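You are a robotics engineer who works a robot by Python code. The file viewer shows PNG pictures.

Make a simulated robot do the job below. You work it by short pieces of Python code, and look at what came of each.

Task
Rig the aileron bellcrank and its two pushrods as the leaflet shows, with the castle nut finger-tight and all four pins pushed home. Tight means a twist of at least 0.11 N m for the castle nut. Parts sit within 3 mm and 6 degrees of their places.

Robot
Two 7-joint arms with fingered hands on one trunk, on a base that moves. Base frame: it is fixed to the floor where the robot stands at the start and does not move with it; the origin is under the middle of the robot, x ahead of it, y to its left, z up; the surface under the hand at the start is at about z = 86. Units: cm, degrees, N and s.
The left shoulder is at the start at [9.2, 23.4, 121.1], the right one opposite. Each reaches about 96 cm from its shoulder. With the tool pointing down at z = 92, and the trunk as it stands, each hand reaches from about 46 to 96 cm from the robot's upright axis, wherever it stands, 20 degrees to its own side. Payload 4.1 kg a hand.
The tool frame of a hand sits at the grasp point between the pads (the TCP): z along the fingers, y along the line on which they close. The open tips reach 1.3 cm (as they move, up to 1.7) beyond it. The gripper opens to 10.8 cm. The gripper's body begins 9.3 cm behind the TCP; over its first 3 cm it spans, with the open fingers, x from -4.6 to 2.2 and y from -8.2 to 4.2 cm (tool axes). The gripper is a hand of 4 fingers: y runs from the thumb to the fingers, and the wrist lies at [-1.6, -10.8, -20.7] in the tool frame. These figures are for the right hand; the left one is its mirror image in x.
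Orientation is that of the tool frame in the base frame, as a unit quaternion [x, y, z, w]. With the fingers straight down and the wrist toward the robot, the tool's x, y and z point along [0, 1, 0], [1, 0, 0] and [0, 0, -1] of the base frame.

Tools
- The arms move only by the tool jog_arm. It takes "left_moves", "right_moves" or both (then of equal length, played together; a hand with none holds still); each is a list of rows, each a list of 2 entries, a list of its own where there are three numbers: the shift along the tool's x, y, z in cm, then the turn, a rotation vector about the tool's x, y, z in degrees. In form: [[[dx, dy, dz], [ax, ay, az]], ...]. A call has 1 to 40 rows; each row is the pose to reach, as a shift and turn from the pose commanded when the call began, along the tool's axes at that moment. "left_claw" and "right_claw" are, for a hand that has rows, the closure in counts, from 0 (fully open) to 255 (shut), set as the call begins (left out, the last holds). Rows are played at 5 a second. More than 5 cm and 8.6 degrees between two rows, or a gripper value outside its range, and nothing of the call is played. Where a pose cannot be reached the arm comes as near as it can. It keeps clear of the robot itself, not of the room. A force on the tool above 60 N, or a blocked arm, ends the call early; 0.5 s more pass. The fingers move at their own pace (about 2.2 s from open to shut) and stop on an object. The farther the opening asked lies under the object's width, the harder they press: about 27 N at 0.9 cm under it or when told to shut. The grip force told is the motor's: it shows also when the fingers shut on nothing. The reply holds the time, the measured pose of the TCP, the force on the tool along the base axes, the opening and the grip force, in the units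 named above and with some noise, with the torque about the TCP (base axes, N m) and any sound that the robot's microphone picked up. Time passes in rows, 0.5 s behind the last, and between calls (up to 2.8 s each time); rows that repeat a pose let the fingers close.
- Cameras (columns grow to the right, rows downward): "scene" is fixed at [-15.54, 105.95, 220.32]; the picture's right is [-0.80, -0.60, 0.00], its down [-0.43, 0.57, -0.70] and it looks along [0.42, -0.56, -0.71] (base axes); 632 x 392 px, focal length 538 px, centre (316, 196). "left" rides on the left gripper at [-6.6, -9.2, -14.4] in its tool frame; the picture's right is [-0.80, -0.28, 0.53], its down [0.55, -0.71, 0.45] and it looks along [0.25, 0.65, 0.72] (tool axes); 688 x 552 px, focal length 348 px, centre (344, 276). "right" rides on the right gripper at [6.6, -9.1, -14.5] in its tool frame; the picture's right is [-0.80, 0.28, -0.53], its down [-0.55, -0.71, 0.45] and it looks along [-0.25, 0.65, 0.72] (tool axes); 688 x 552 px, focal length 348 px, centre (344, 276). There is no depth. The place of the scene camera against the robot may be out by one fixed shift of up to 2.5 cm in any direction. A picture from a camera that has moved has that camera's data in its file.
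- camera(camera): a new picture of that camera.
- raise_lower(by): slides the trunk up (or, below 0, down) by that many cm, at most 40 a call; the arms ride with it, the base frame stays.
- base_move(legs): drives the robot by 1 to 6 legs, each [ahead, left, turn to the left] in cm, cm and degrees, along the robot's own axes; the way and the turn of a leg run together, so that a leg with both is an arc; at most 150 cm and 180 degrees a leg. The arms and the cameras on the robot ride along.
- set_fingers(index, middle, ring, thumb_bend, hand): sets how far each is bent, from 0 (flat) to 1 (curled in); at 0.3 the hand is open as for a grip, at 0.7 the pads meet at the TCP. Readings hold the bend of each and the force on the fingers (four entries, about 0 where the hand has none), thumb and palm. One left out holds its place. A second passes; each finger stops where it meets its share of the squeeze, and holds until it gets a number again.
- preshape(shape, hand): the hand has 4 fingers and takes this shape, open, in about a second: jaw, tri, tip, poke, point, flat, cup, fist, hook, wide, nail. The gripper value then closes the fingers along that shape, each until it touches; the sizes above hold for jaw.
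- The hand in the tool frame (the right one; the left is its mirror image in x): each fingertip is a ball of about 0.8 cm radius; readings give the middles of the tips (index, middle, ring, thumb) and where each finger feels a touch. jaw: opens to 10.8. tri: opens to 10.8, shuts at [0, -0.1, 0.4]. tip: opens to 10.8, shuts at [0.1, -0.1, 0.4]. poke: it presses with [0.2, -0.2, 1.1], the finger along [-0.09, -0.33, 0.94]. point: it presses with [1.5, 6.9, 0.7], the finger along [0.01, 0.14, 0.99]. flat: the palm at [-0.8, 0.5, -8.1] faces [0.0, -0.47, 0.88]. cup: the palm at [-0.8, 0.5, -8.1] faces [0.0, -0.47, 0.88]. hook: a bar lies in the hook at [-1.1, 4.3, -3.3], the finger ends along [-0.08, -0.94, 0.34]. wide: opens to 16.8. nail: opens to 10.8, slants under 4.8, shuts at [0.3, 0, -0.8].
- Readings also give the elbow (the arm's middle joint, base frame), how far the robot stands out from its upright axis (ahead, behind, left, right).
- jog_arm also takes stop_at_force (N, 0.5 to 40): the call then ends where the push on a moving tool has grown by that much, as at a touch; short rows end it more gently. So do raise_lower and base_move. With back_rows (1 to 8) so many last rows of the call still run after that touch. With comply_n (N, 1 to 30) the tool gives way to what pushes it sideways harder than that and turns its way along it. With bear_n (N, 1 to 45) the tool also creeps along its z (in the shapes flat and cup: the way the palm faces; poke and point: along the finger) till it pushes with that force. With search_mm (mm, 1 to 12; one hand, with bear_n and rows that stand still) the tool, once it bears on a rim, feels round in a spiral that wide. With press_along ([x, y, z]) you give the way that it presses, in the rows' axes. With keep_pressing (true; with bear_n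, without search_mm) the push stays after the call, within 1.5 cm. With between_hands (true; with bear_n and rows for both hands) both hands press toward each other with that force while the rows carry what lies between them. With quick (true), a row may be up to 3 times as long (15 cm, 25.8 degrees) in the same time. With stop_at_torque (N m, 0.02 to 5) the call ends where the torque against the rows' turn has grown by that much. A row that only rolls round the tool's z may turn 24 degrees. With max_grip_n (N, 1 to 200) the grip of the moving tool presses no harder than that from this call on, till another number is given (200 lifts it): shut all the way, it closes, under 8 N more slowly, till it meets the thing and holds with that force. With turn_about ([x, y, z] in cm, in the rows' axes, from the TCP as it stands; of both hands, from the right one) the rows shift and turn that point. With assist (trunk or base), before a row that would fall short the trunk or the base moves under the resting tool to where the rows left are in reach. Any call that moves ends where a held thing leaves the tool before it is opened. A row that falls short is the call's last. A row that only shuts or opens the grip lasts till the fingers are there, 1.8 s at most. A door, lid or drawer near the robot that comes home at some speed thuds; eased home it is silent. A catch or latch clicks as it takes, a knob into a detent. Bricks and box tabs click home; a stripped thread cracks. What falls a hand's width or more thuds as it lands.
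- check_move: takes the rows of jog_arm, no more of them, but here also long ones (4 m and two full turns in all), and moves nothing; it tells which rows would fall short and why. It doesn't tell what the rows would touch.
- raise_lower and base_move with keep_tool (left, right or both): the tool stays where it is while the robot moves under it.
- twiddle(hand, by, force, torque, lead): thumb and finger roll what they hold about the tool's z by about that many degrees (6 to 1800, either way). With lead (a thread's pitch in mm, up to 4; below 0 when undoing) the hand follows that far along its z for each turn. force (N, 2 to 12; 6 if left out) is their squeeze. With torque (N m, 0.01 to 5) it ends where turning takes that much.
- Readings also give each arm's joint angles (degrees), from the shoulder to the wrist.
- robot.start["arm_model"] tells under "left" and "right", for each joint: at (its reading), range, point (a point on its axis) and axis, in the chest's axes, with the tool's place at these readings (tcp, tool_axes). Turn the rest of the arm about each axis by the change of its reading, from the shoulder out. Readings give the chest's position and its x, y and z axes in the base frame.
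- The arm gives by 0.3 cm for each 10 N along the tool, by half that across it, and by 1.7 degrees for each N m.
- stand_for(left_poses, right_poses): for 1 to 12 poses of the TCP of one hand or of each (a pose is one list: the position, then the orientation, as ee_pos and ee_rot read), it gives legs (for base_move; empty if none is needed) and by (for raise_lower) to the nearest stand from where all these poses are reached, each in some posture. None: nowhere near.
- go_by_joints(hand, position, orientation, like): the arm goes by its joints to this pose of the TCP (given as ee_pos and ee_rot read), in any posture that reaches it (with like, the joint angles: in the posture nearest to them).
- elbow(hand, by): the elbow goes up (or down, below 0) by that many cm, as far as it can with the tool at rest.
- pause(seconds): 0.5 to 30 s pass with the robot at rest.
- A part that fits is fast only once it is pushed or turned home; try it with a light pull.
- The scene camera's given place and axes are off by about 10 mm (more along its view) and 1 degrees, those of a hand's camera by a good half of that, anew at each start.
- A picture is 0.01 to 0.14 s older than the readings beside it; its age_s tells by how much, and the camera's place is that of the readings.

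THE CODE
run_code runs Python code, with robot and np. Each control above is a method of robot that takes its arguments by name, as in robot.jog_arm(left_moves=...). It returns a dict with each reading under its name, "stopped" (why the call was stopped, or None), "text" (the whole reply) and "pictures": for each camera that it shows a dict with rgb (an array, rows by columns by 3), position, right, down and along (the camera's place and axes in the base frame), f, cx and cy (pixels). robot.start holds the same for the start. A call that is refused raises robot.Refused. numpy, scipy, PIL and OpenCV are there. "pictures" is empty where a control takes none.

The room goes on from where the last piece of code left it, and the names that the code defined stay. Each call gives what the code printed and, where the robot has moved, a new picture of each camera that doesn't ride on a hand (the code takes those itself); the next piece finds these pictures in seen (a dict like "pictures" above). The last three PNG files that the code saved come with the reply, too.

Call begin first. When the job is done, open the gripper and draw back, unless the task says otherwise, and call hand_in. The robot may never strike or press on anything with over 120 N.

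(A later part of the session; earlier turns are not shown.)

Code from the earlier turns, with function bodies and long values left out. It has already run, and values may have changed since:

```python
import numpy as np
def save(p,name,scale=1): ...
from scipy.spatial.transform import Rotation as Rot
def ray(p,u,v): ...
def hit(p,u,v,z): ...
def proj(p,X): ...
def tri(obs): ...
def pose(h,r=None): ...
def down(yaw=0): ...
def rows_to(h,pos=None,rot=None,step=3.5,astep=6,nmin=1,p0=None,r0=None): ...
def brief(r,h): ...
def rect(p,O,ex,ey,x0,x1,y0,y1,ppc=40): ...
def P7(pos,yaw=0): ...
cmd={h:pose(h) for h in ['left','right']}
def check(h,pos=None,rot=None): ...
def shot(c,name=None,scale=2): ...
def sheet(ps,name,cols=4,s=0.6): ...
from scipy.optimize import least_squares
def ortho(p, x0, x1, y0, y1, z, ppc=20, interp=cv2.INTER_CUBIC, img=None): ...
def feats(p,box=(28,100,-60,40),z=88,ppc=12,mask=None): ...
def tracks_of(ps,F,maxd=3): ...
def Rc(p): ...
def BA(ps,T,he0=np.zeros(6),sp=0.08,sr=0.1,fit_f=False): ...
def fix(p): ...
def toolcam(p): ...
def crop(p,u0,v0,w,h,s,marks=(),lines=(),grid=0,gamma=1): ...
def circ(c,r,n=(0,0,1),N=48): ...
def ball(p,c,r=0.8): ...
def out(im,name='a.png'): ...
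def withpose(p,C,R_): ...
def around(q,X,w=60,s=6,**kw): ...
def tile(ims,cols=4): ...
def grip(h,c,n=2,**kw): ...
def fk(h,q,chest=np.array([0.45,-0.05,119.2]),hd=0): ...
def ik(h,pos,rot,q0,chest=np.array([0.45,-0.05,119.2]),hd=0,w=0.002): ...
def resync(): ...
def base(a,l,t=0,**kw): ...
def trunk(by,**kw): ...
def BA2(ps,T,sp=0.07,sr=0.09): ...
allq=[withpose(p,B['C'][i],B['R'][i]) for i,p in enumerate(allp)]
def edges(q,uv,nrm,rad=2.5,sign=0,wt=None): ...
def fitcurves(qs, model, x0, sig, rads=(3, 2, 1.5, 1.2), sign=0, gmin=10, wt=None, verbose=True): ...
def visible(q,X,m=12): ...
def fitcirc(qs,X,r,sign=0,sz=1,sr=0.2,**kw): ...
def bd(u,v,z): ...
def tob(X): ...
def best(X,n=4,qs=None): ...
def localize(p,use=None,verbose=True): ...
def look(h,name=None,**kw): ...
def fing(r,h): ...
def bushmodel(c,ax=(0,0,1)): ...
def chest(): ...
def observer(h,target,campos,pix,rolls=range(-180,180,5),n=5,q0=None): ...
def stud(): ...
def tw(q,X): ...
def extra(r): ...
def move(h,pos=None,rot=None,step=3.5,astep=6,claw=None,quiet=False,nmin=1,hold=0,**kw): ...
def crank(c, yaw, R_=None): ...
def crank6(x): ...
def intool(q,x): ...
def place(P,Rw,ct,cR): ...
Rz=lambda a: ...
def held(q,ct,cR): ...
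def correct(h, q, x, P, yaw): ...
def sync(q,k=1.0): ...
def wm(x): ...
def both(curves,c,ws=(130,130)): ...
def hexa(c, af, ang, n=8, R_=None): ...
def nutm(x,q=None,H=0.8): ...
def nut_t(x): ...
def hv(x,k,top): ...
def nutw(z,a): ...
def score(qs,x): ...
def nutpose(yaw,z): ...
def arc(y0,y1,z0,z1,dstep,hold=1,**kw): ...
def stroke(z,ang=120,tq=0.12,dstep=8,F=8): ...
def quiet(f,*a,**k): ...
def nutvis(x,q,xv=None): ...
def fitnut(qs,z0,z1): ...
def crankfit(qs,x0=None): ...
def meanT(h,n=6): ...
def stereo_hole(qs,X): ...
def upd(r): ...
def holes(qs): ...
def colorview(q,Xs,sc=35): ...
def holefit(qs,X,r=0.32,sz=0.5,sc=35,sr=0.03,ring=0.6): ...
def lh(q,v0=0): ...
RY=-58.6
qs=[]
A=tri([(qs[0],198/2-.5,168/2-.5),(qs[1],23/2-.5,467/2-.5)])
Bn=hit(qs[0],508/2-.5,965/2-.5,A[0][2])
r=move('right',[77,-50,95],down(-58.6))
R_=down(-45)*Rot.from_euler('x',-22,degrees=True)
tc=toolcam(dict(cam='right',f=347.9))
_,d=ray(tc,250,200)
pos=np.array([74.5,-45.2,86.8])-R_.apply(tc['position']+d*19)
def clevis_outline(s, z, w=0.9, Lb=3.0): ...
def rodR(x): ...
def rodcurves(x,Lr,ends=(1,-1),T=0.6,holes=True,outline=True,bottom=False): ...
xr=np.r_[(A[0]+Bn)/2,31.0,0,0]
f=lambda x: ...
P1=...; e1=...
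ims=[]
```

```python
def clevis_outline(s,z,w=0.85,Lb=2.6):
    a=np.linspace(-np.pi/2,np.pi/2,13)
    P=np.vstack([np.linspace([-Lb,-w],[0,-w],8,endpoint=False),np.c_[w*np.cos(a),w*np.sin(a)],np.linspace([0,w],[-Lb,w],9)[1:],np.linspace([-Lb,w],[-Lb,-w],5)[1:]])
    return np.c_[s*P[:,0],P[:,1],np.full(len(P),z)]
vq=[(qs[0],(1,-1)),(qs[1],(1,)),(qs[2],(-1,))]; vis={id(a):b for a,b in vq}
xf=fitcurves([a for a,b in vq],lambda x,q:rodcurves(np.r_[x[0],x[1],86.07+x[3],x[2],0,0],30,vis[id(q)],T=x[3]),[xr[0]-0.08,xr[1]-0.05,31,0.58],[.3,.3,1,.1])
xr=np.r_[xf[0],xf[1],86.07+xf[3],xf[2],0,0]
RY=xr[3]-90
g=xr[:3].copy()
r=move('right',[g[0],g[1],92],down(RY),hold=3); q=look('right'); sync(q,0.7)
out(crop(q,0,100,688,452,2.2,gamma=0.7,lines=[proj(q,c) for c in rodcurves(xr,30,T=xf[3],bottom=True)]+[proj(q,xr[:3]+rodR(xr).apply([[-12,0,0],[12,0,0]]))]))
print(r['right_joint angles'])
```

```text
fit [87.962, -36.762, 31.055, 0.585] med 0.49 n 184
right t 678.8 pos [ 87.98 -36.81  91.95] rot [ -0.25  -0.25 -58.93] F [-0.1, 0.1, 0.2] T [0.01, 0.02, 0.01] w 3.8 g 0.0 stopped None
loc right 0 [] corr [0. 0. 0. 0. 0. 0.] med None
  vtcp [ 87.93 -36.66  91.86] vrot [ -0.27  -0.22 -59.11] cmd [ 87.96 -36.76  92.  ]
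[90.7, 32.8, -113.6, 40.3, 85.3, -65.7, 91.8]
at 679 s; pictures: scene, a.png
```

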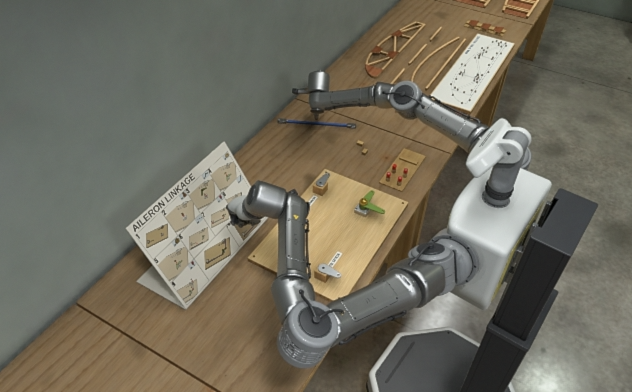

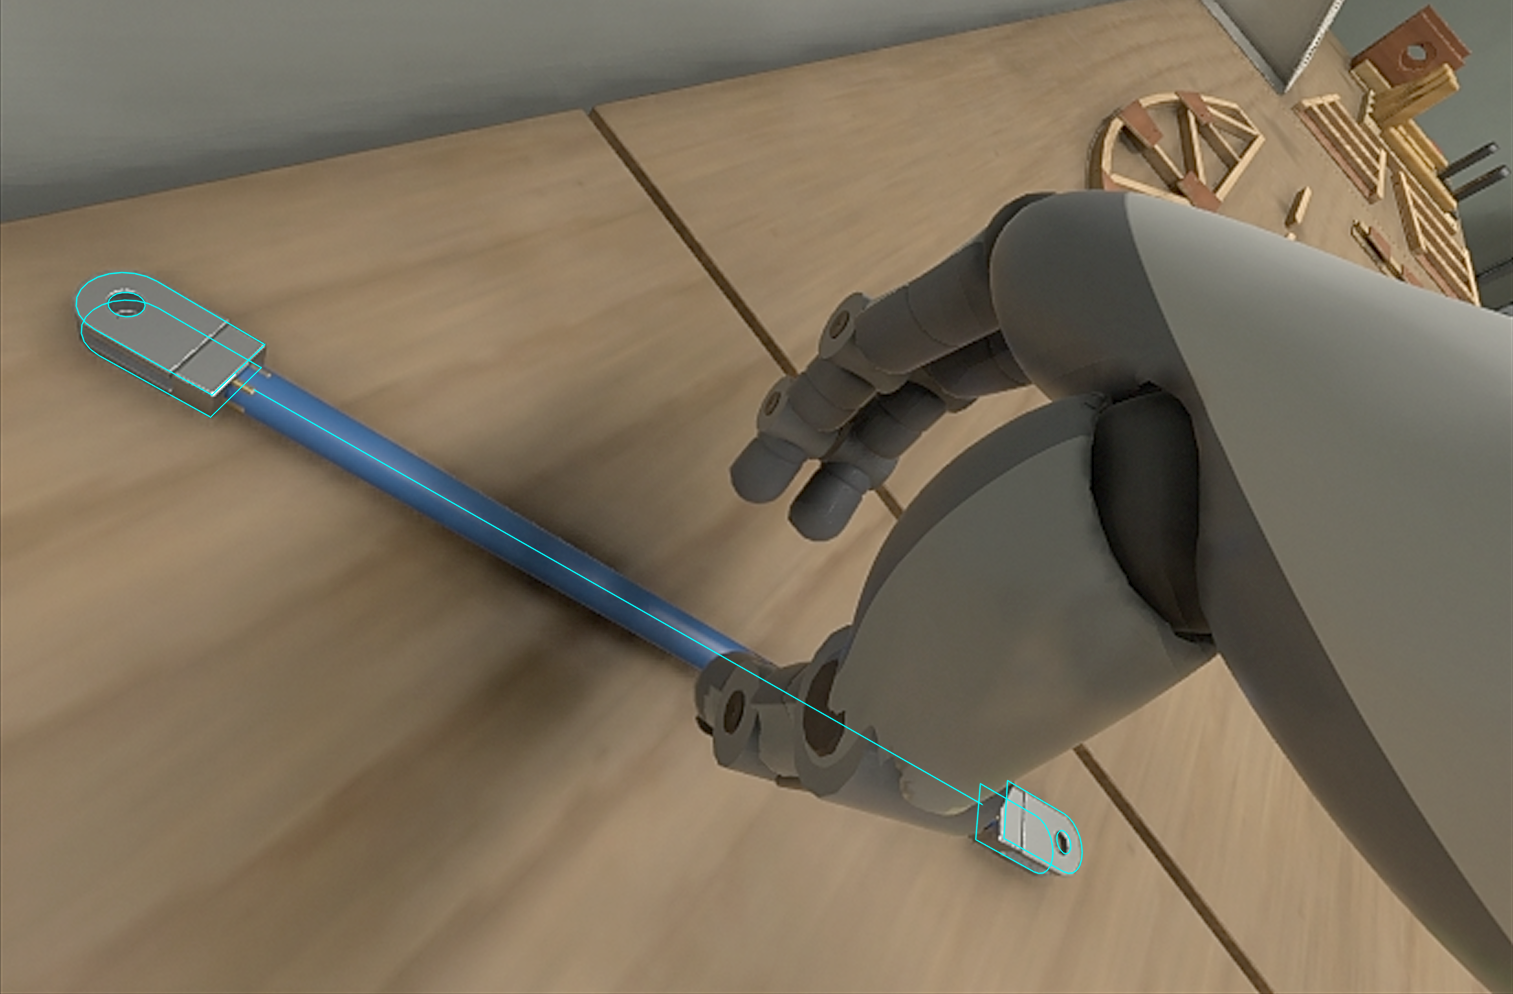

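```python
r=move('right',[g[0],g[1],87.8],down(RY),step=1,hold=2,claw=185,stop_at_force=3); q=look('right'); sync(q,0.6)
xq=fitcurves([q],lambda x,q:rodcurves(np.r_[x[0],x[1],xr[2],x[2],0,0],30,T=0.585),[xr[0],xr[1],xr[3]],[.3,.3,1])
print(q['vrot'].inv().apply(np.r_[xq[:2],xr[2]]-q['vtcp']))
g=np.r_[xq[:2],0]
r=move('right',[g[0],g[1],86.8],down(RY),step=0.05,hold=2,stop_at_force=2); fing(r,'right')
q=look('right')
out(crop(q,0,100,688,452,2.2,gamma=0.7,lines=[proj(q,c) for c in rodcurves(xr,30,T=xf[3],bottom=True)]+[proj(q,xr[:3]+rodR(xr).apply([[-12,0,0],[12,0,0]]))]))
```

```text
right t 681.0 pos [ 88.1  -36.85  87.88] rot [  0.25   0.25 -59.04] F [0.1, -0.7, -0.7] T [-0.01, -0.02, -0.02] w 3.04 g 0.1 stopped None
loc right 0 [] corr [0. 0. 0. 0. 0. 0.] med None
  vtcp [ 87.99 -36.82  87.92] vrot [  0.17   0.24 -59.01] cmd [ 87.96 -36.76  87.8 ]
fit [87.957, -36.752, 31.017] med 0.65 n 91
[ 0.01 -0.07  1.26]
right t 684.6 pos [ 88.18 -36.78  87.41] rot [  0.25   0.25 -59.04] F [-0.7, -0.4, 1.0] T [-0.02, -0.01, -0.02] w 3.04 g 0.1 stopped stopped in row 16 (right hand): the force on the tool changed by as much as was asked; the commanded pose now lies on the row's line, as far along as the tool got
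  w 3.04 g 0.1 ff [0.1, 0.0, 0.1, 0.0, 1.2, 0.1] tips [[0.93, 2.23, 0.35], [-0.87, 2.31, 0.44], [-2.67, -0.79, -5.89], [-0.13, -2.23, 0.35]]
loc right 0 [] corr [0. 0. 0. 0. 0. 0.] med None
  vtcp [ 87.96 -36.84  87.27] vrot [  0.31   0.25 -58.97] cmd [ 87.97 -36.78  87.4 ]
at 685 s; pictures: scene, a.png
```

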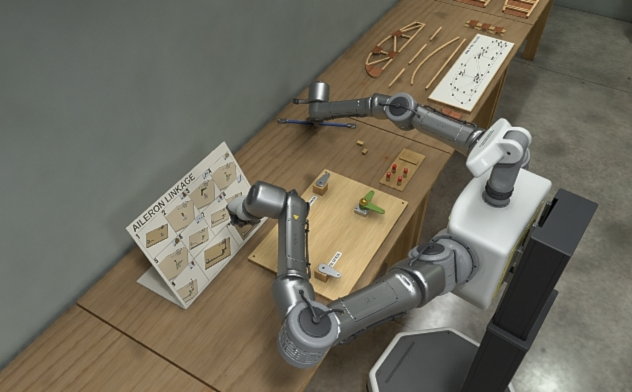

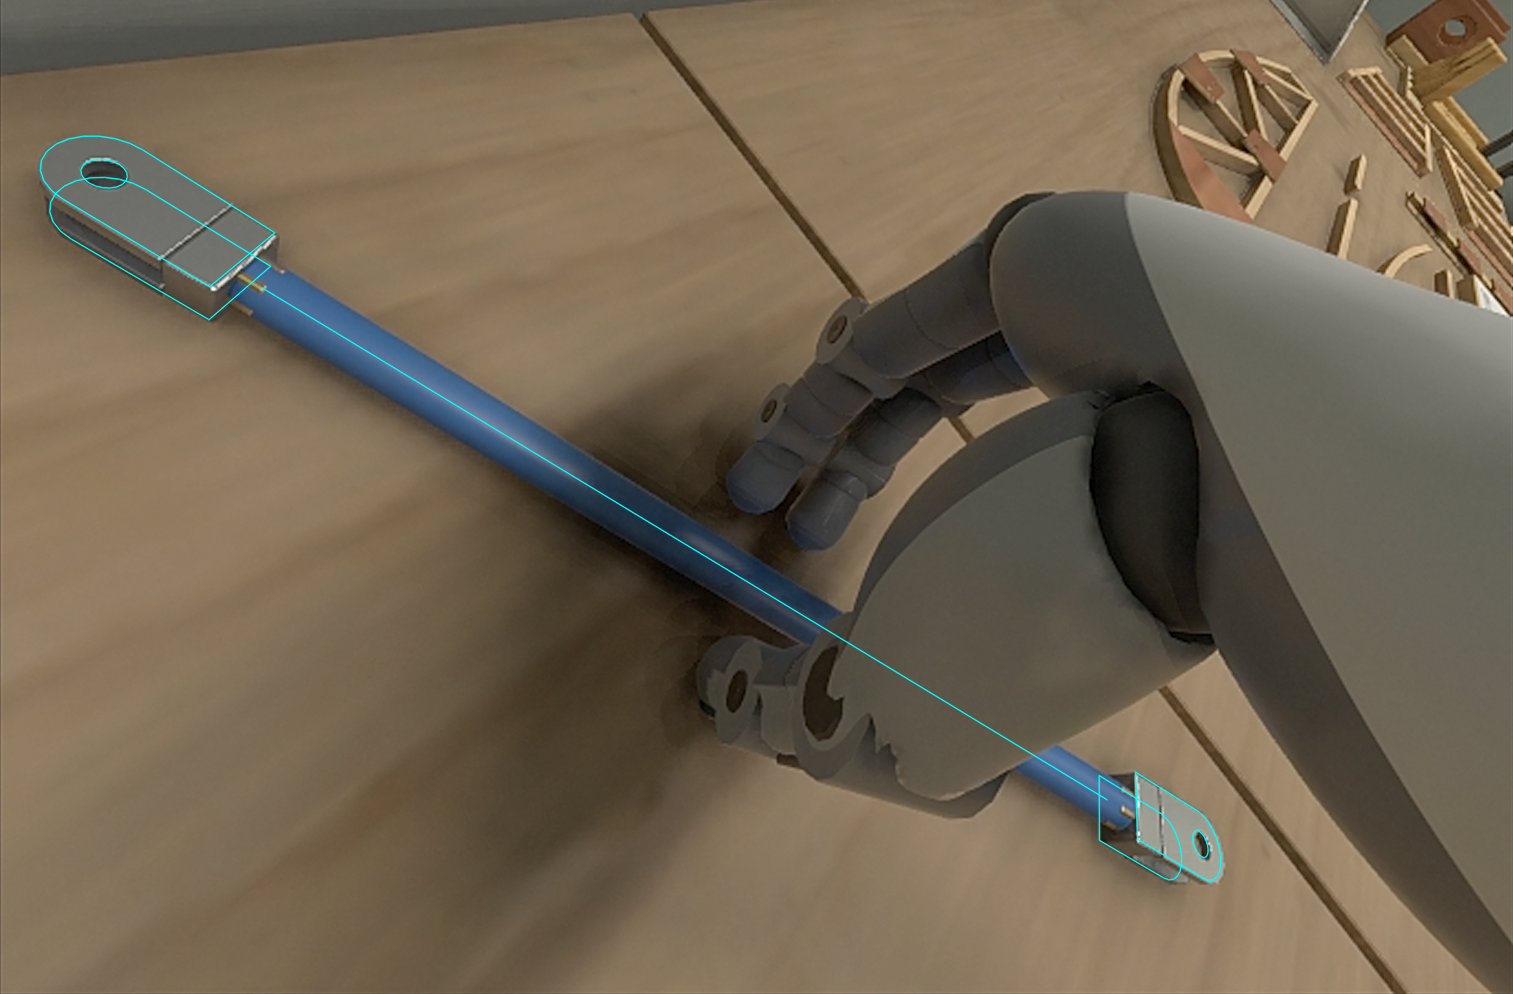

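```python
r=move('right',hold=3,bear_n=4); fing(r,'right')
r=move('right',hold=8,bear_n=4,claw=255,max_grip_n=10); fing(r,'right')
def rod_tool(p,x0,Lr=30,sig=(.3,.3,.1,2,1,4),ends=(1,-1),**kw):
    # rod pose in a frame that rides with the tool: X along tool x, Z up (= -tool z)
    q=toolcam(p); M=np.diag([1,-1,-1.])
    for k in ('position','right','down','along'): q[k]=M@q[k]
    q.pop('_f',None)
    x=fitcurves([q],lambda x,q:rodcurves(x,Lr,ends,T=0.585),x0,sig,**kw); return q,x
def showrod(q,x,Lr=30): return [around(q,x[:3]+rodR(x).apply([s*(Lr/2-0.8),0,0]),w,480/w,gamma=0.7,grid=0,lines=[proj(q,c) for c in rodcurves(x,Lr,(s,),T=0.585,bottom=True)]) for s,w in ((1,130),(-1,80))]
p_=shot('right'); q0_,x0_=rod_tool(p_,[0,0,86.655-r['right_ee_pos'][2],0,0,0],rads=(6,4,3,2,1.5))
r=move('right',cmd['right'][0]+[0,0,1.3],step=0.4,hold=2); fing(r,'right')
q1_,x1_=rod_tool(shot('right'),x0_,rads=(6,4,3,2,1.5))
r=upd(robot.pause(seconds=5)); fing(r,'right')
q2_,x2_=rod_tool(shot('right'),x1_,rads=(6,4,3,2,1.5))
ims=[showrod(q0_,x0_),showrod(q1_,x1_),showrod(q2_,x2_)]
out(tile([i[0] for i in ims]+[i[1] for i in ims],3))
```

```text
[cmd reset] [ 87.95 -36.81  87.45]
right t 685.9 pos [ 88.16 -36.81  87.46] rot [  0.34   0.17 -59.04] F [-0.1, -0.9, 6.2] T [0.01, 0.0, -0.02] w 2.73 g 0.1 stopped None
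  w 2.73 g 0.1 ff [2.6, 0.0, 0.0, 0.1, 2.8, 0.0] tips [[0.85, 2.23, 0.49], [-0.87, 2.31, 0.44], [-2.67, -0.79, -5.89], [-0.12, -2.27, 0.39]]
  [cmd reset] [ 87.78 -36.78  87.19]
right t 688.2 pos [ 87.99 -36.78  87.2 ] rot [  0.25   0.25 -59.04] F [-0.4, 0.6, 4.1] T [0.03, 0.02, 0.0] w 0.51 g 10.0 stopped None
  w 0.51 g 10.0 ff [5.9, 3.5, 0.0, 0.0, 10.7, 0.1] tips [[0.89, 0.93, 0.43], [-0.98, 0.93, 0.53], [-2.71, -0.53, -6.91], [0.01, -1.3, 0.34]]
fit [-0.134, 0.23, -0.525, 0.388, -0.638, -2.155] med 0.26 n 100
  [cmd reset] [ 87.8  -36.75  88.28]
right t 689.7 pos [ 88.01 -36.75  88.29] rot [  0.25   0.25 -59.04] F [0.3, -0.5, -0.1] T [-0.03, 0.01, -0.01] w 0.0 g 5.0 stopped stopped in row 5 (right hand): the held thing left the tool; the commanded pose is now the measured one
  w 0.0 g 5.0 ff [0.1, 0.8, 0.0, 0.1, 0.1, 0.0] tips [[1.03, 0.55, 0.44], [-0.94, 0.58, 0.5], [-2.63, -0.77, -6.03], [0.08, -0.72, 0.41]]
fit [-0.383, 0.049, -0.874, 0.794, -1.327, -1.467] med 0.34 n 26
  w 0.0 g 9.6 ff [0.1, 0.0, 0.0, 0.0, 0.1, 0.0] tips [[1.03, 0.55, 0.44], [-1.01, 0.18, 0.23], [-2.67, -0.51, -6.69], [0.26, -0.41, 0.27]]
fit [-0.541, 0.412, -0.849, 0.371, -2.722, -1.253] med 0.32 n 47
at 695 s; pictures: scene, a.png
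```

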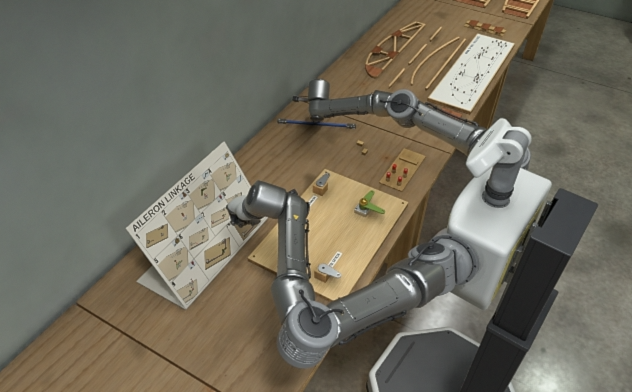

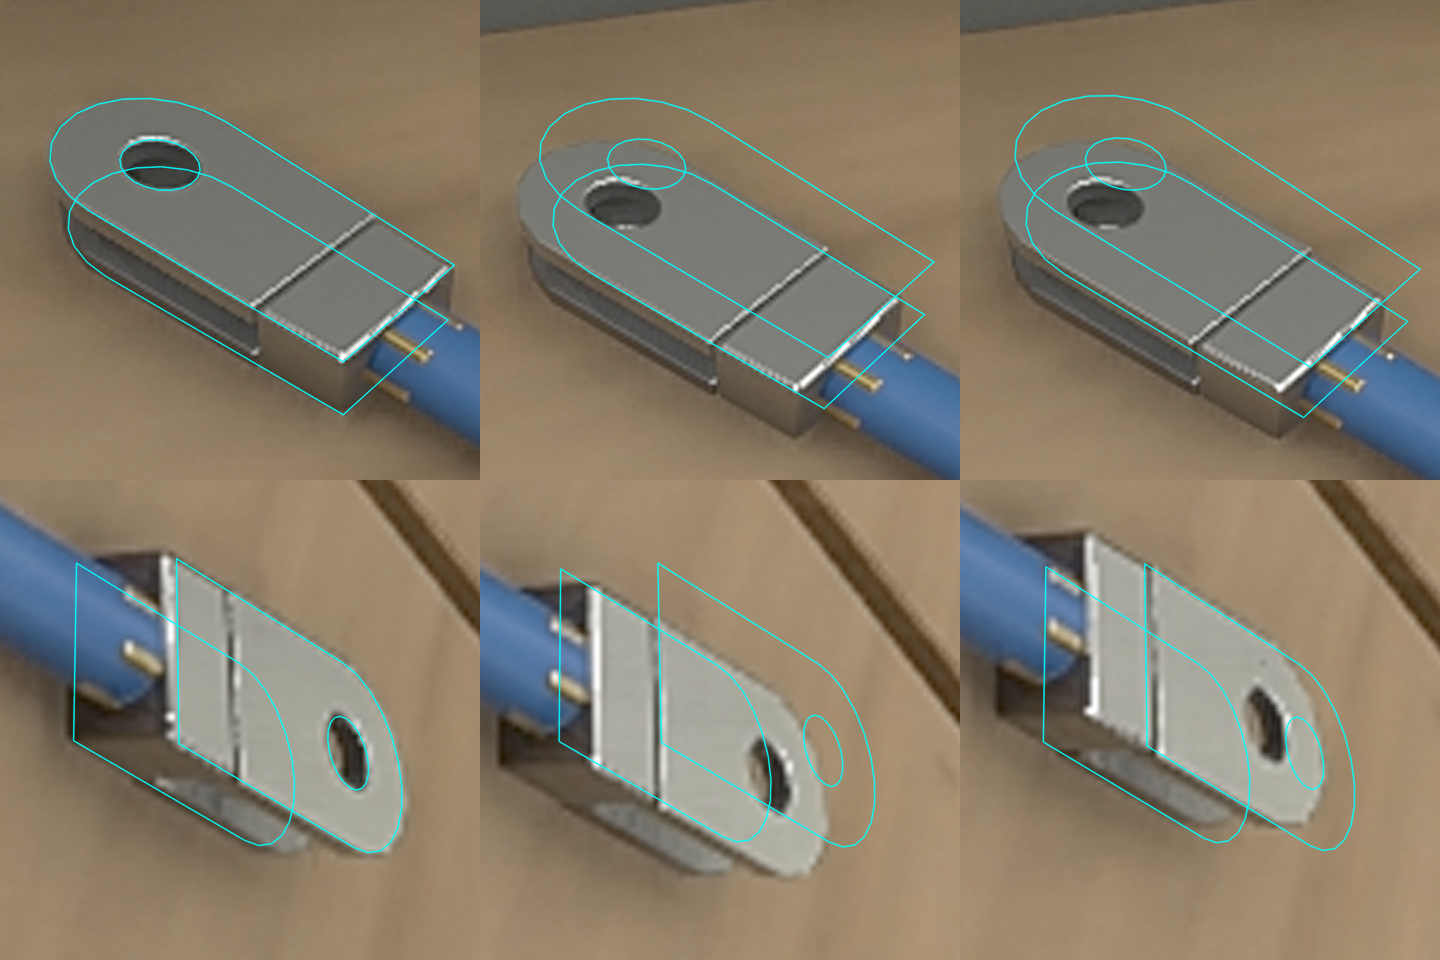

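```python
r=move('right',cmd['right'][0]+[0,0,3],down(RY),step=1,hold=1)
r=upd(robot.preshape(shape='nail',hand='right')); r=grip('right',195,5,max_grip_n=5); fing(r,'right')
q=look('right'); sync(q,0.8)
xq=fitcurves([q],lambda x,q:rodcurves(np.r_[x[0],x[1],xr[2],x[2],0,0],30,T=0.585),[xr[0],xr[1],xr[3]],[.5,.5,2],rads=(8,6,4,3,2,1.5))
xr=np.r_[xq[:2],xr[2],xq[2],0,0]
out(crop(q,0,100,688,452,2.2,gamma=0.7,lines=[proj(q,c) for c in rodcurves(xr,30,T=xf[3],bottom=True)]+[proj(q,xr[:3]+rodR(xr).apply([[-12,0,0],[12,0,0]]))]))
```

```text
right t 697.0 pos [ 87.96 -36.76  91.19] rot [  0.25   0.25 -59.04] F [-0.9, -0.3, -0.7] T [0.01, -0.01, 0.02] w 0.0 g 9.9 stopped None
  w 2.66 g 0.0 ff [0.0, 0.0, 0.1, 0.0, 0.0, 0.0] tips [[0.2, 2.11, -0.77], [-1.01, -0.29, -5.12], [-2.67, -0.81, -5.96], [0.01, -2.15, -0.84]]
loc right 0 [] corr [0. 0. 0. 0. 0. 0.] med None
  vtcp [ 87.95 -36.81  91.24] vrot [  0.25   0.17 -58.93] cmd [ 87.8  -36.75  91.28]
fit [87.855, -36.59, 31.018] med 0.46 n 101
at 701 s; pictures: scene, a.png
```

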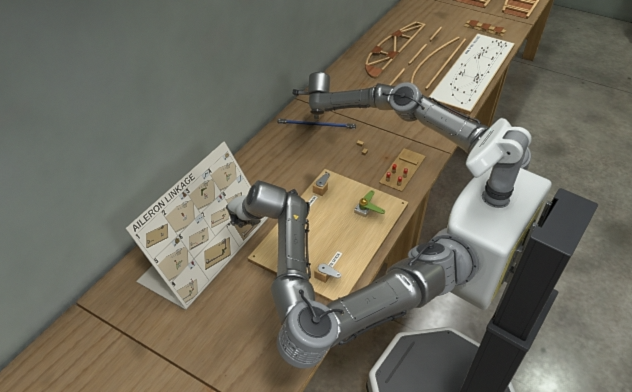

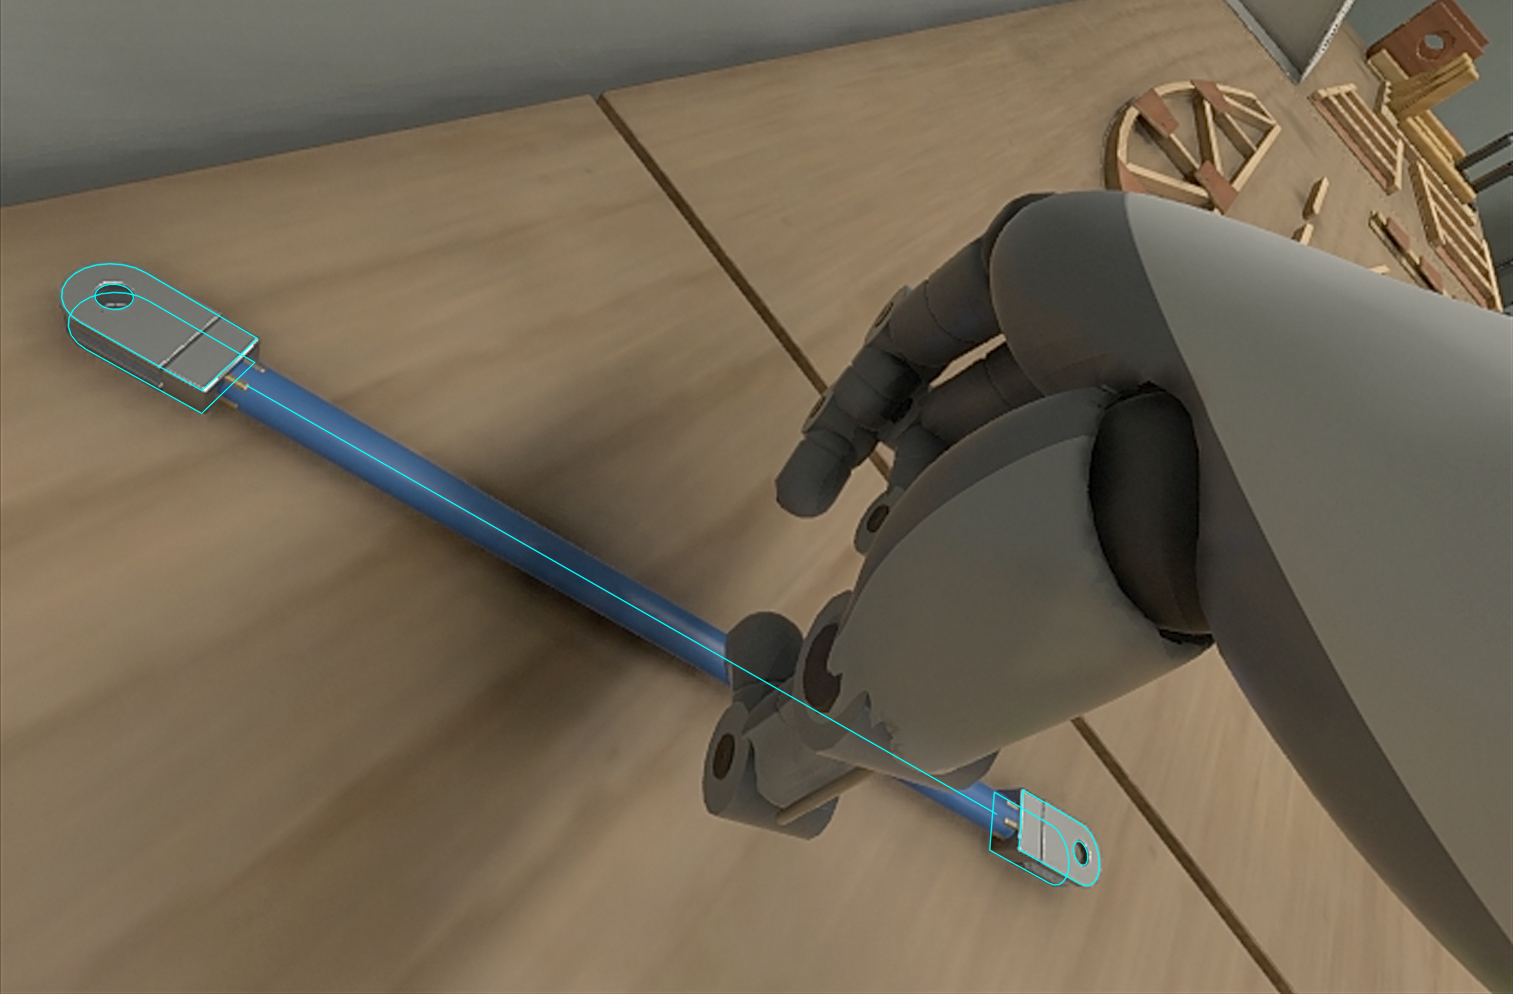

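```python
RY=xr[3]-90-2.0
g=xr[:3]-down(RY).apply([0.2,0,0])
r=move('right',[g[0],g[1],86.6],down(RY),step=1,hold=2,stop_at_force=3); q=look('right'); sync(q,0.6)
r=move('right',[g[0],g[1],86.5],down(RY),hold=1)
r=move('right',hold=5,bear_n=3); fing(r,'right')
r=move('right',hold=8,bear_n=3,claw=255,max_grip_n=5); fing(r,'right')
p_=shot('right'); q0_,x0_=rod_tool(p_,[0.2,0,86.655-r['right_ee_pos'][2],2,0,0],rads=(8,6,4,3,2,1.5))
r=move('right',cmd['right'][0]+[0,0,1.3],step=0.4,hold=2); fing(r,'right')
q1_,x1_=rod_tool(shot('right'),x0_,rads=(8,6,4,3,2,1.5))
r=upd(robot.pause(seconds=5)); fing(r,'right')
q2_,x2_=rod_tool(shot('right'),x1_,rads=(6,4,3,2,1.5))
ims=[showrod(q0_,x0_),showrod(q1_,x1_),showrod(q2_,x2_)]
out(tile([i[0] for i in ims]+[i[1] for i in ims],3)); save(q2_,'b.png',2)
```

```text
right t 703.7 pos [ 87.76 -36.69  86.48] rot [  0.17   0.   -61.04] F [-0.2, 0.1, -0.6] T [-0.02, -0.02, 0.02] w 2.61 g 0.0 stopped None
loc right 0 [] corr [0. 0. 0. 0. 0. 0.] med None
  vtcp [ 87.62 -36.71  86.49] vrot [  0.07  -0.06 -60.99] cmd [ 87.68 -36.69  86.6 ]
right t 704.6 pos [ 87.81 -36.71  86.52] rot [ -0.09  -0.09 -61.15] F [-1.1, -1.3, 0.4] T [0.01, -0.01, -0.03] w 2.61 g 0.1 stopped None
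  [cmd reset] [ 87.79 -36.67  86.06]
right t 706.0 pos [ 87.92 -36.69  86.08] rot [ -0.09  -0.26 -61.04] F [-0.6, -0.2, 3.0] T [-0.02, 0.01, -0.02] w 2.6 g 0.2 stopped None
  w 2.6 g 0.2 ff [2.9, 0.1, 0.0, 0.1, 0.5, 0.0] tips [[0.12, 2.06, -0.8], [-1.01, -0.29, -5.12], [-2.67, -0.81, -5.96], [0.01, -2.15, -0.84]]
  [cmd reset] [ 87.72 -36.69  85.96]
right t 708.3 pos [ 87.85 -36.71  85.98] rot [  0.    -0.17 -61.18] F [0.0, -1.0, 3.4] T [0.0, -0.02, 0.03] w 0.81 g 4.6 stopped None
  w 0.81 g 4.6 ff [6.8, 0.0, 0.0, 0.0, 4.2, 0.0] tips [[0.27, 1.2, -0.76], [-0.99, -0.36, -6.12], [-2.73, -0.57, -6.89], [0.22, -1.07, -0.91]]
fit [-0.018, 0.006, 0.767, 2.597, -0.706, -1.378] med 0.24 n 95
right t 710.0 pos [ 87.86 -36.7   87.07] rot [  0.     0.   -61.18] F [0.8, 0.8, -1.0] T [0.04, -0.03, -0.02] w 0.52 g 5.0 stopped None
  w 0.52 g 5.0 ff [3.7, 0.0, 0.1, 0.1, 3.6, 0.1] tips [[0.33, 1.08, -0.85], [-0.96, -0.25, -6.16], [-2.67, -0.51, -6.98], [0.25, -0.93, -0.85]]
fit [-0.452, 0.095, 0.773, 6.074, -0.594, 34.49] med 0.72 n 43
  w 0.42 g 4.6 ff [3.9, 0.0, 0.0, 0.1, 4.0, 0.0] tips [[0.25, 1.09, -0.7], [-0.96, -0.25, -6.16], [-2.67, -0.51, -6.98], [0.2, -0.97, -0.81]]
fit [-0.373, -0.192, 0.781, 5.762, -0.626, 16.1] med 0.83 n 42
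at 715 s; pictures: scene, a.png, b.png
```

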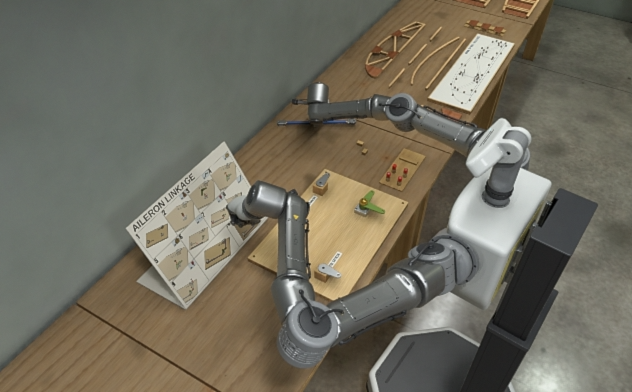

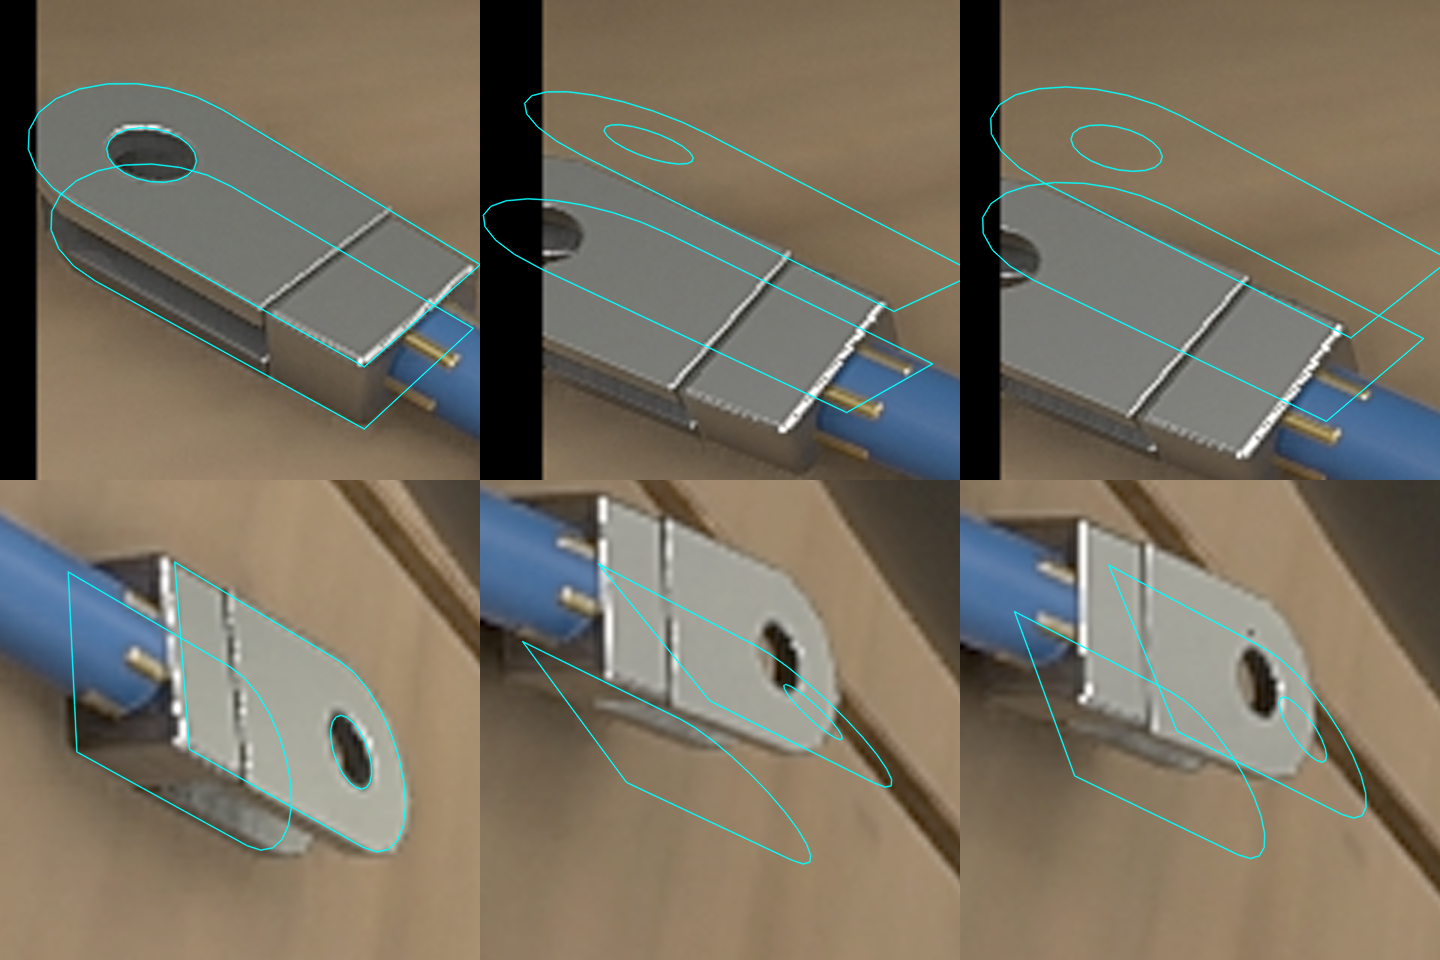

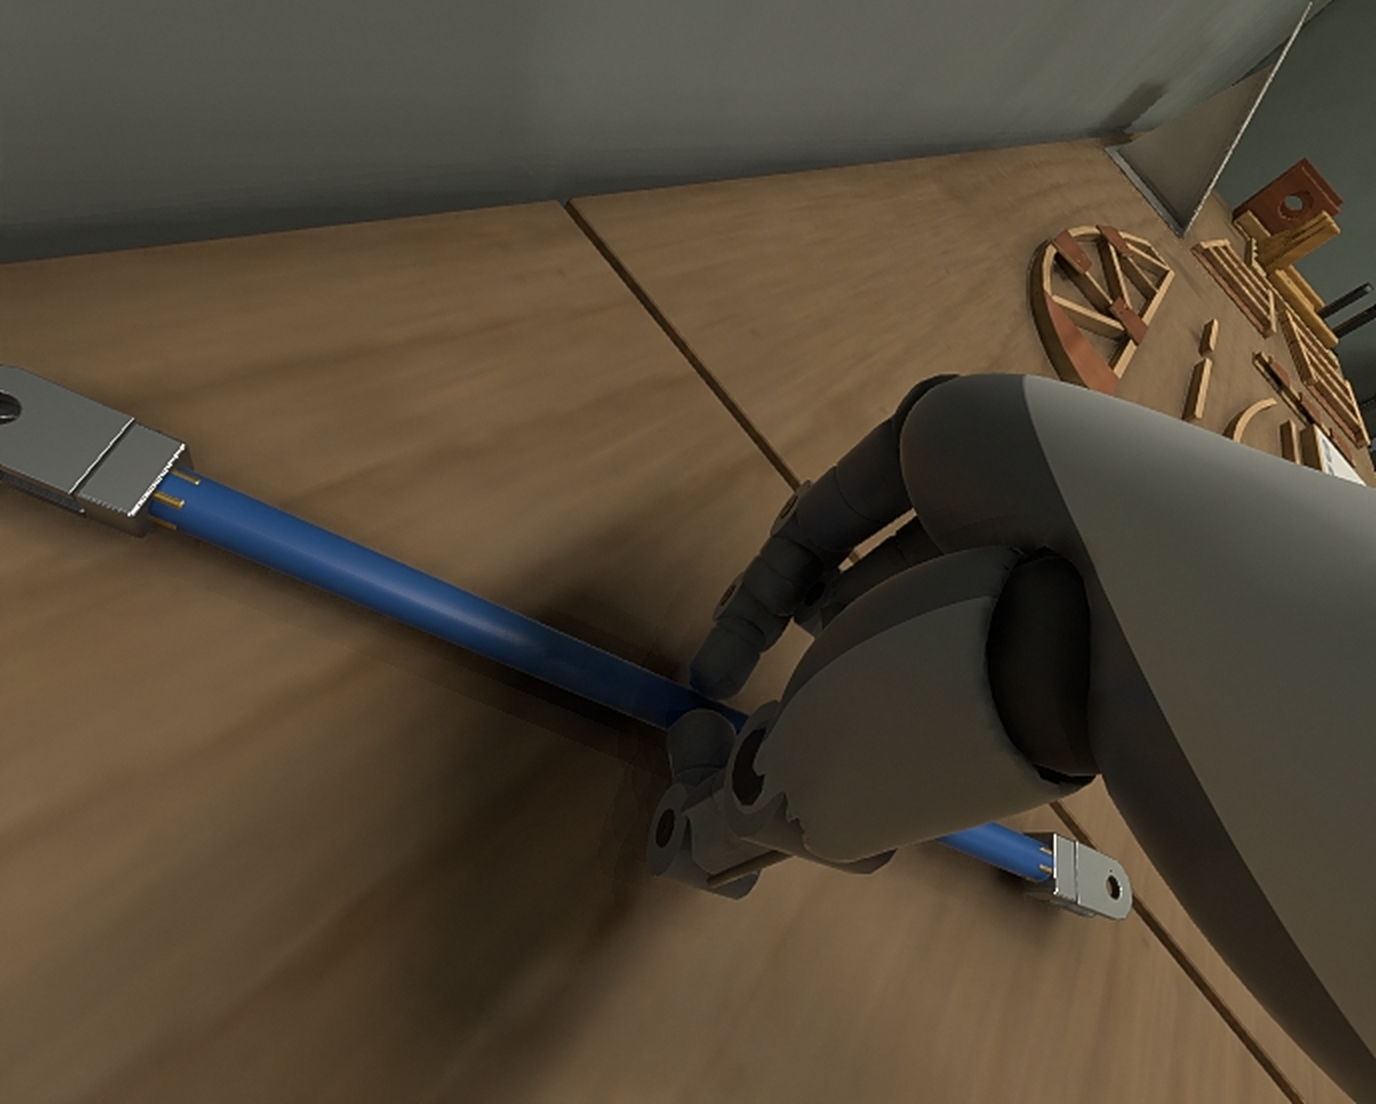

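```python
def rodpt(x,s,p,Lr=30): return x[:3]+rodR(x).apply([s*(Lr/2+p[0]),p[1],p[2]])
T_=0.585
obs=[(1,(-2.6,0.85,T_),131,516),(1,(-2.6,-0.85,T_),186,445),(1,(-1.8,0.85,T_),74,492),(1,(-1.8,-0.85,T_),136,419),(-1,(0,0,T_),1113.5,887),(-1,(-2.6,0.85,T_),1055,894),(-1,(-2.6,-0.85,T_),1055,833)]
for s_,p,u,v in obs: print(proj(q0_,rodpt(x0_,s_,p))*2+1,(u,v))
s=least_squares(lambda x:np.concatenate([proj(q2_,rodpt(x,s_,p))-[u/2-.5,v/2-.5] for s_,p,u,v in obs]),x0_); print(s.x,s.fun)
q2_,x2_=rod_tool(q2_,s.x,rads=(3,2,1.5))
q1_,x1_=rod_tool(q1_,x2_,rads=(3,2,1.5))
r=upd(robot.pause(seconds=15)); fing(r,'right')
q3_,x3_=rod_tool(shot('right'),x2_,rads=(4,3,2,1.5))
ims=[showrod(q1_,x1_),showrod(q2_,x2_),showrod(q3_,x3_)]
out(tile([i[0] for i in ims]+[i[1] for i in ims],3))
```

```text
[177.35 434.71] (131, 516)
[240.1  379.36] (186, 445)
[131.28 408.74] (74, 492)
[198.78 354.52] (136, 419)
[1127.07  940.65] (1113.5, 887)
[1073.17  939.79] (1055, 894)
[1068.25  877.36] (1055, 833)
[ 0.02  0.01  0.28  8.73  0.47 -8.35] [-1.67 -0.43 -0.5  -1.6   1.04  1.07  1.02  0.83 -1.29 -0.2   1.12 -0.18  0.28  0.47]
fit [0.169, -0.091, 0.105, 8.049, 1.775, -11.74] med 0.28 n 79
fit [0.029, -0.044, 0.228, 8.414, 1.328, -9.668] med 0.34 n 80
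  w 0.27 g 5.1 ff [4.3, 0.0, 0.0, 0.1, 4.3, 0.0] tips [[0.25, 1.09, -0.7], [-0.96, -0.25, -6.16], [-2.67, -0.51, -6.98], [0.2, -0.97, -0.81]]
fit [0.071, -0.103, -0.034, 7.726, 1.533, -1.389] med 0.53 n 49
at 730 s; pictures: scene, a.png
```

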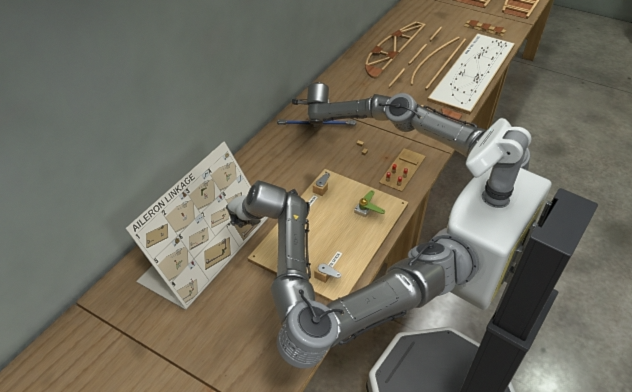

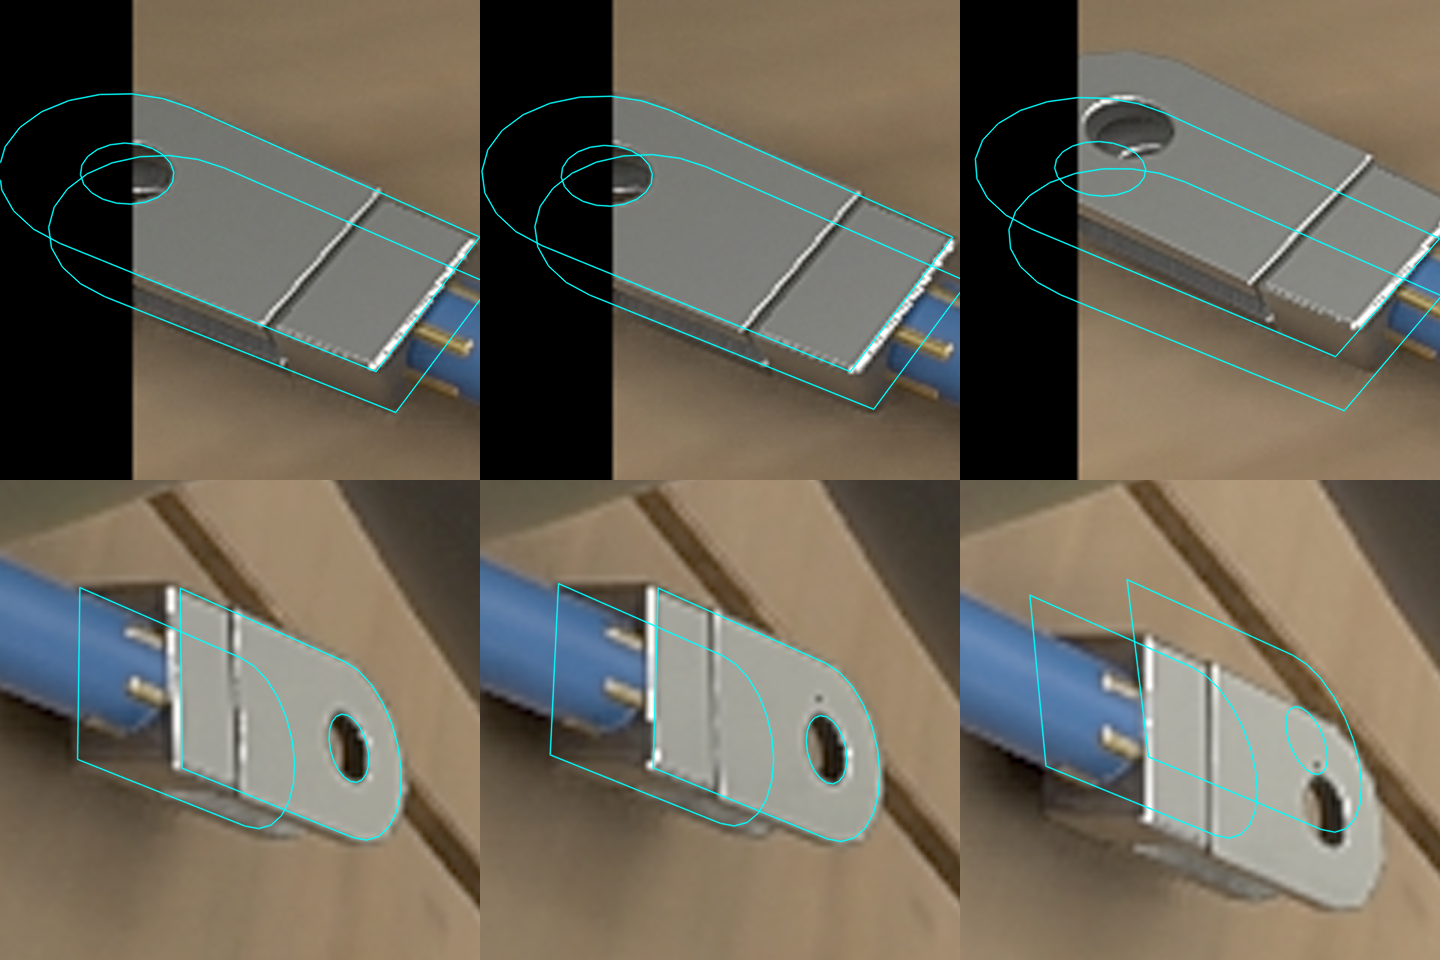

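```python
r=move('right',cmd['right'][0]+[0,0,-0.5],step=0.1,hold=1,stop_at_force=2)
r=grip('right',190,4); fing(r,'right')
r=move('right',cmd['right'][0]+[0,0,5],down(-58),step=1,hold=2)
q=look('right'); sync(q,0.8)
save(q,'a.png',2)
r=upd(robot.preshape(shape='tip',hand='right')); r=grip('right',175,4,max_grip_n=8)
r=move('right',[72,-45,96],down(-35),hold=2); qq=look('right','b.png'); sync(qq,0.5)
```

```text
right t 731.7 pos [ 87.9  -36.56  86.72] rot [ -0.09  -0.09 -61.04] F [0.0, 0.7, -0.1] T [0.03, -0.02, 0.0] w 0.26 g 5.1 stopped None
  w 2.7 g 0.0 ff [0.0, 0.1, 0.1, 0.0, 0.1, 0.0] tips [[0.06, 2.24, -0.82], [-0.9, -0.44, -5.03], [-2.74, -0.65, -5.98], [-0.07, -2.16, -0.81]]
right t 735.8 pos [ 87.72 -36.65  91.74] rot [ -0.08   0.08 -58.09] F [1.1, 0.1, -0.6] T [-0.01, -0.02, -0.02] w 2.7 g 0.0 stopped None
loc right 0 [] corr [0. 0. 0. 0. 0. 0.] med None
  vtcp [ 87.75 -36.69  91.74] vrot [ -0.17   0.11 -58.05] cmd [ 87.72 -36.69  91.76]
right t 741.8 pos [ 72.05 -45.05  95.77] rot [  0.25  -0.25 -34.97] F [-0.4, -0.4, -0.1] T [0.01, 0.0, 0.02] w 3.4 g 0.0 stopped None
loc right 4 [] corr [ 0.02  0.04  0.03  0.01 -0.04  0.02] med 0.31
  vtcp [ 72.03 -45.08  95.83] vrot [  0.32  -0.32 -34.96] cmd [ 72. -45.  96.]
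at 742 s; pictures: scene, a.png, b.png
```

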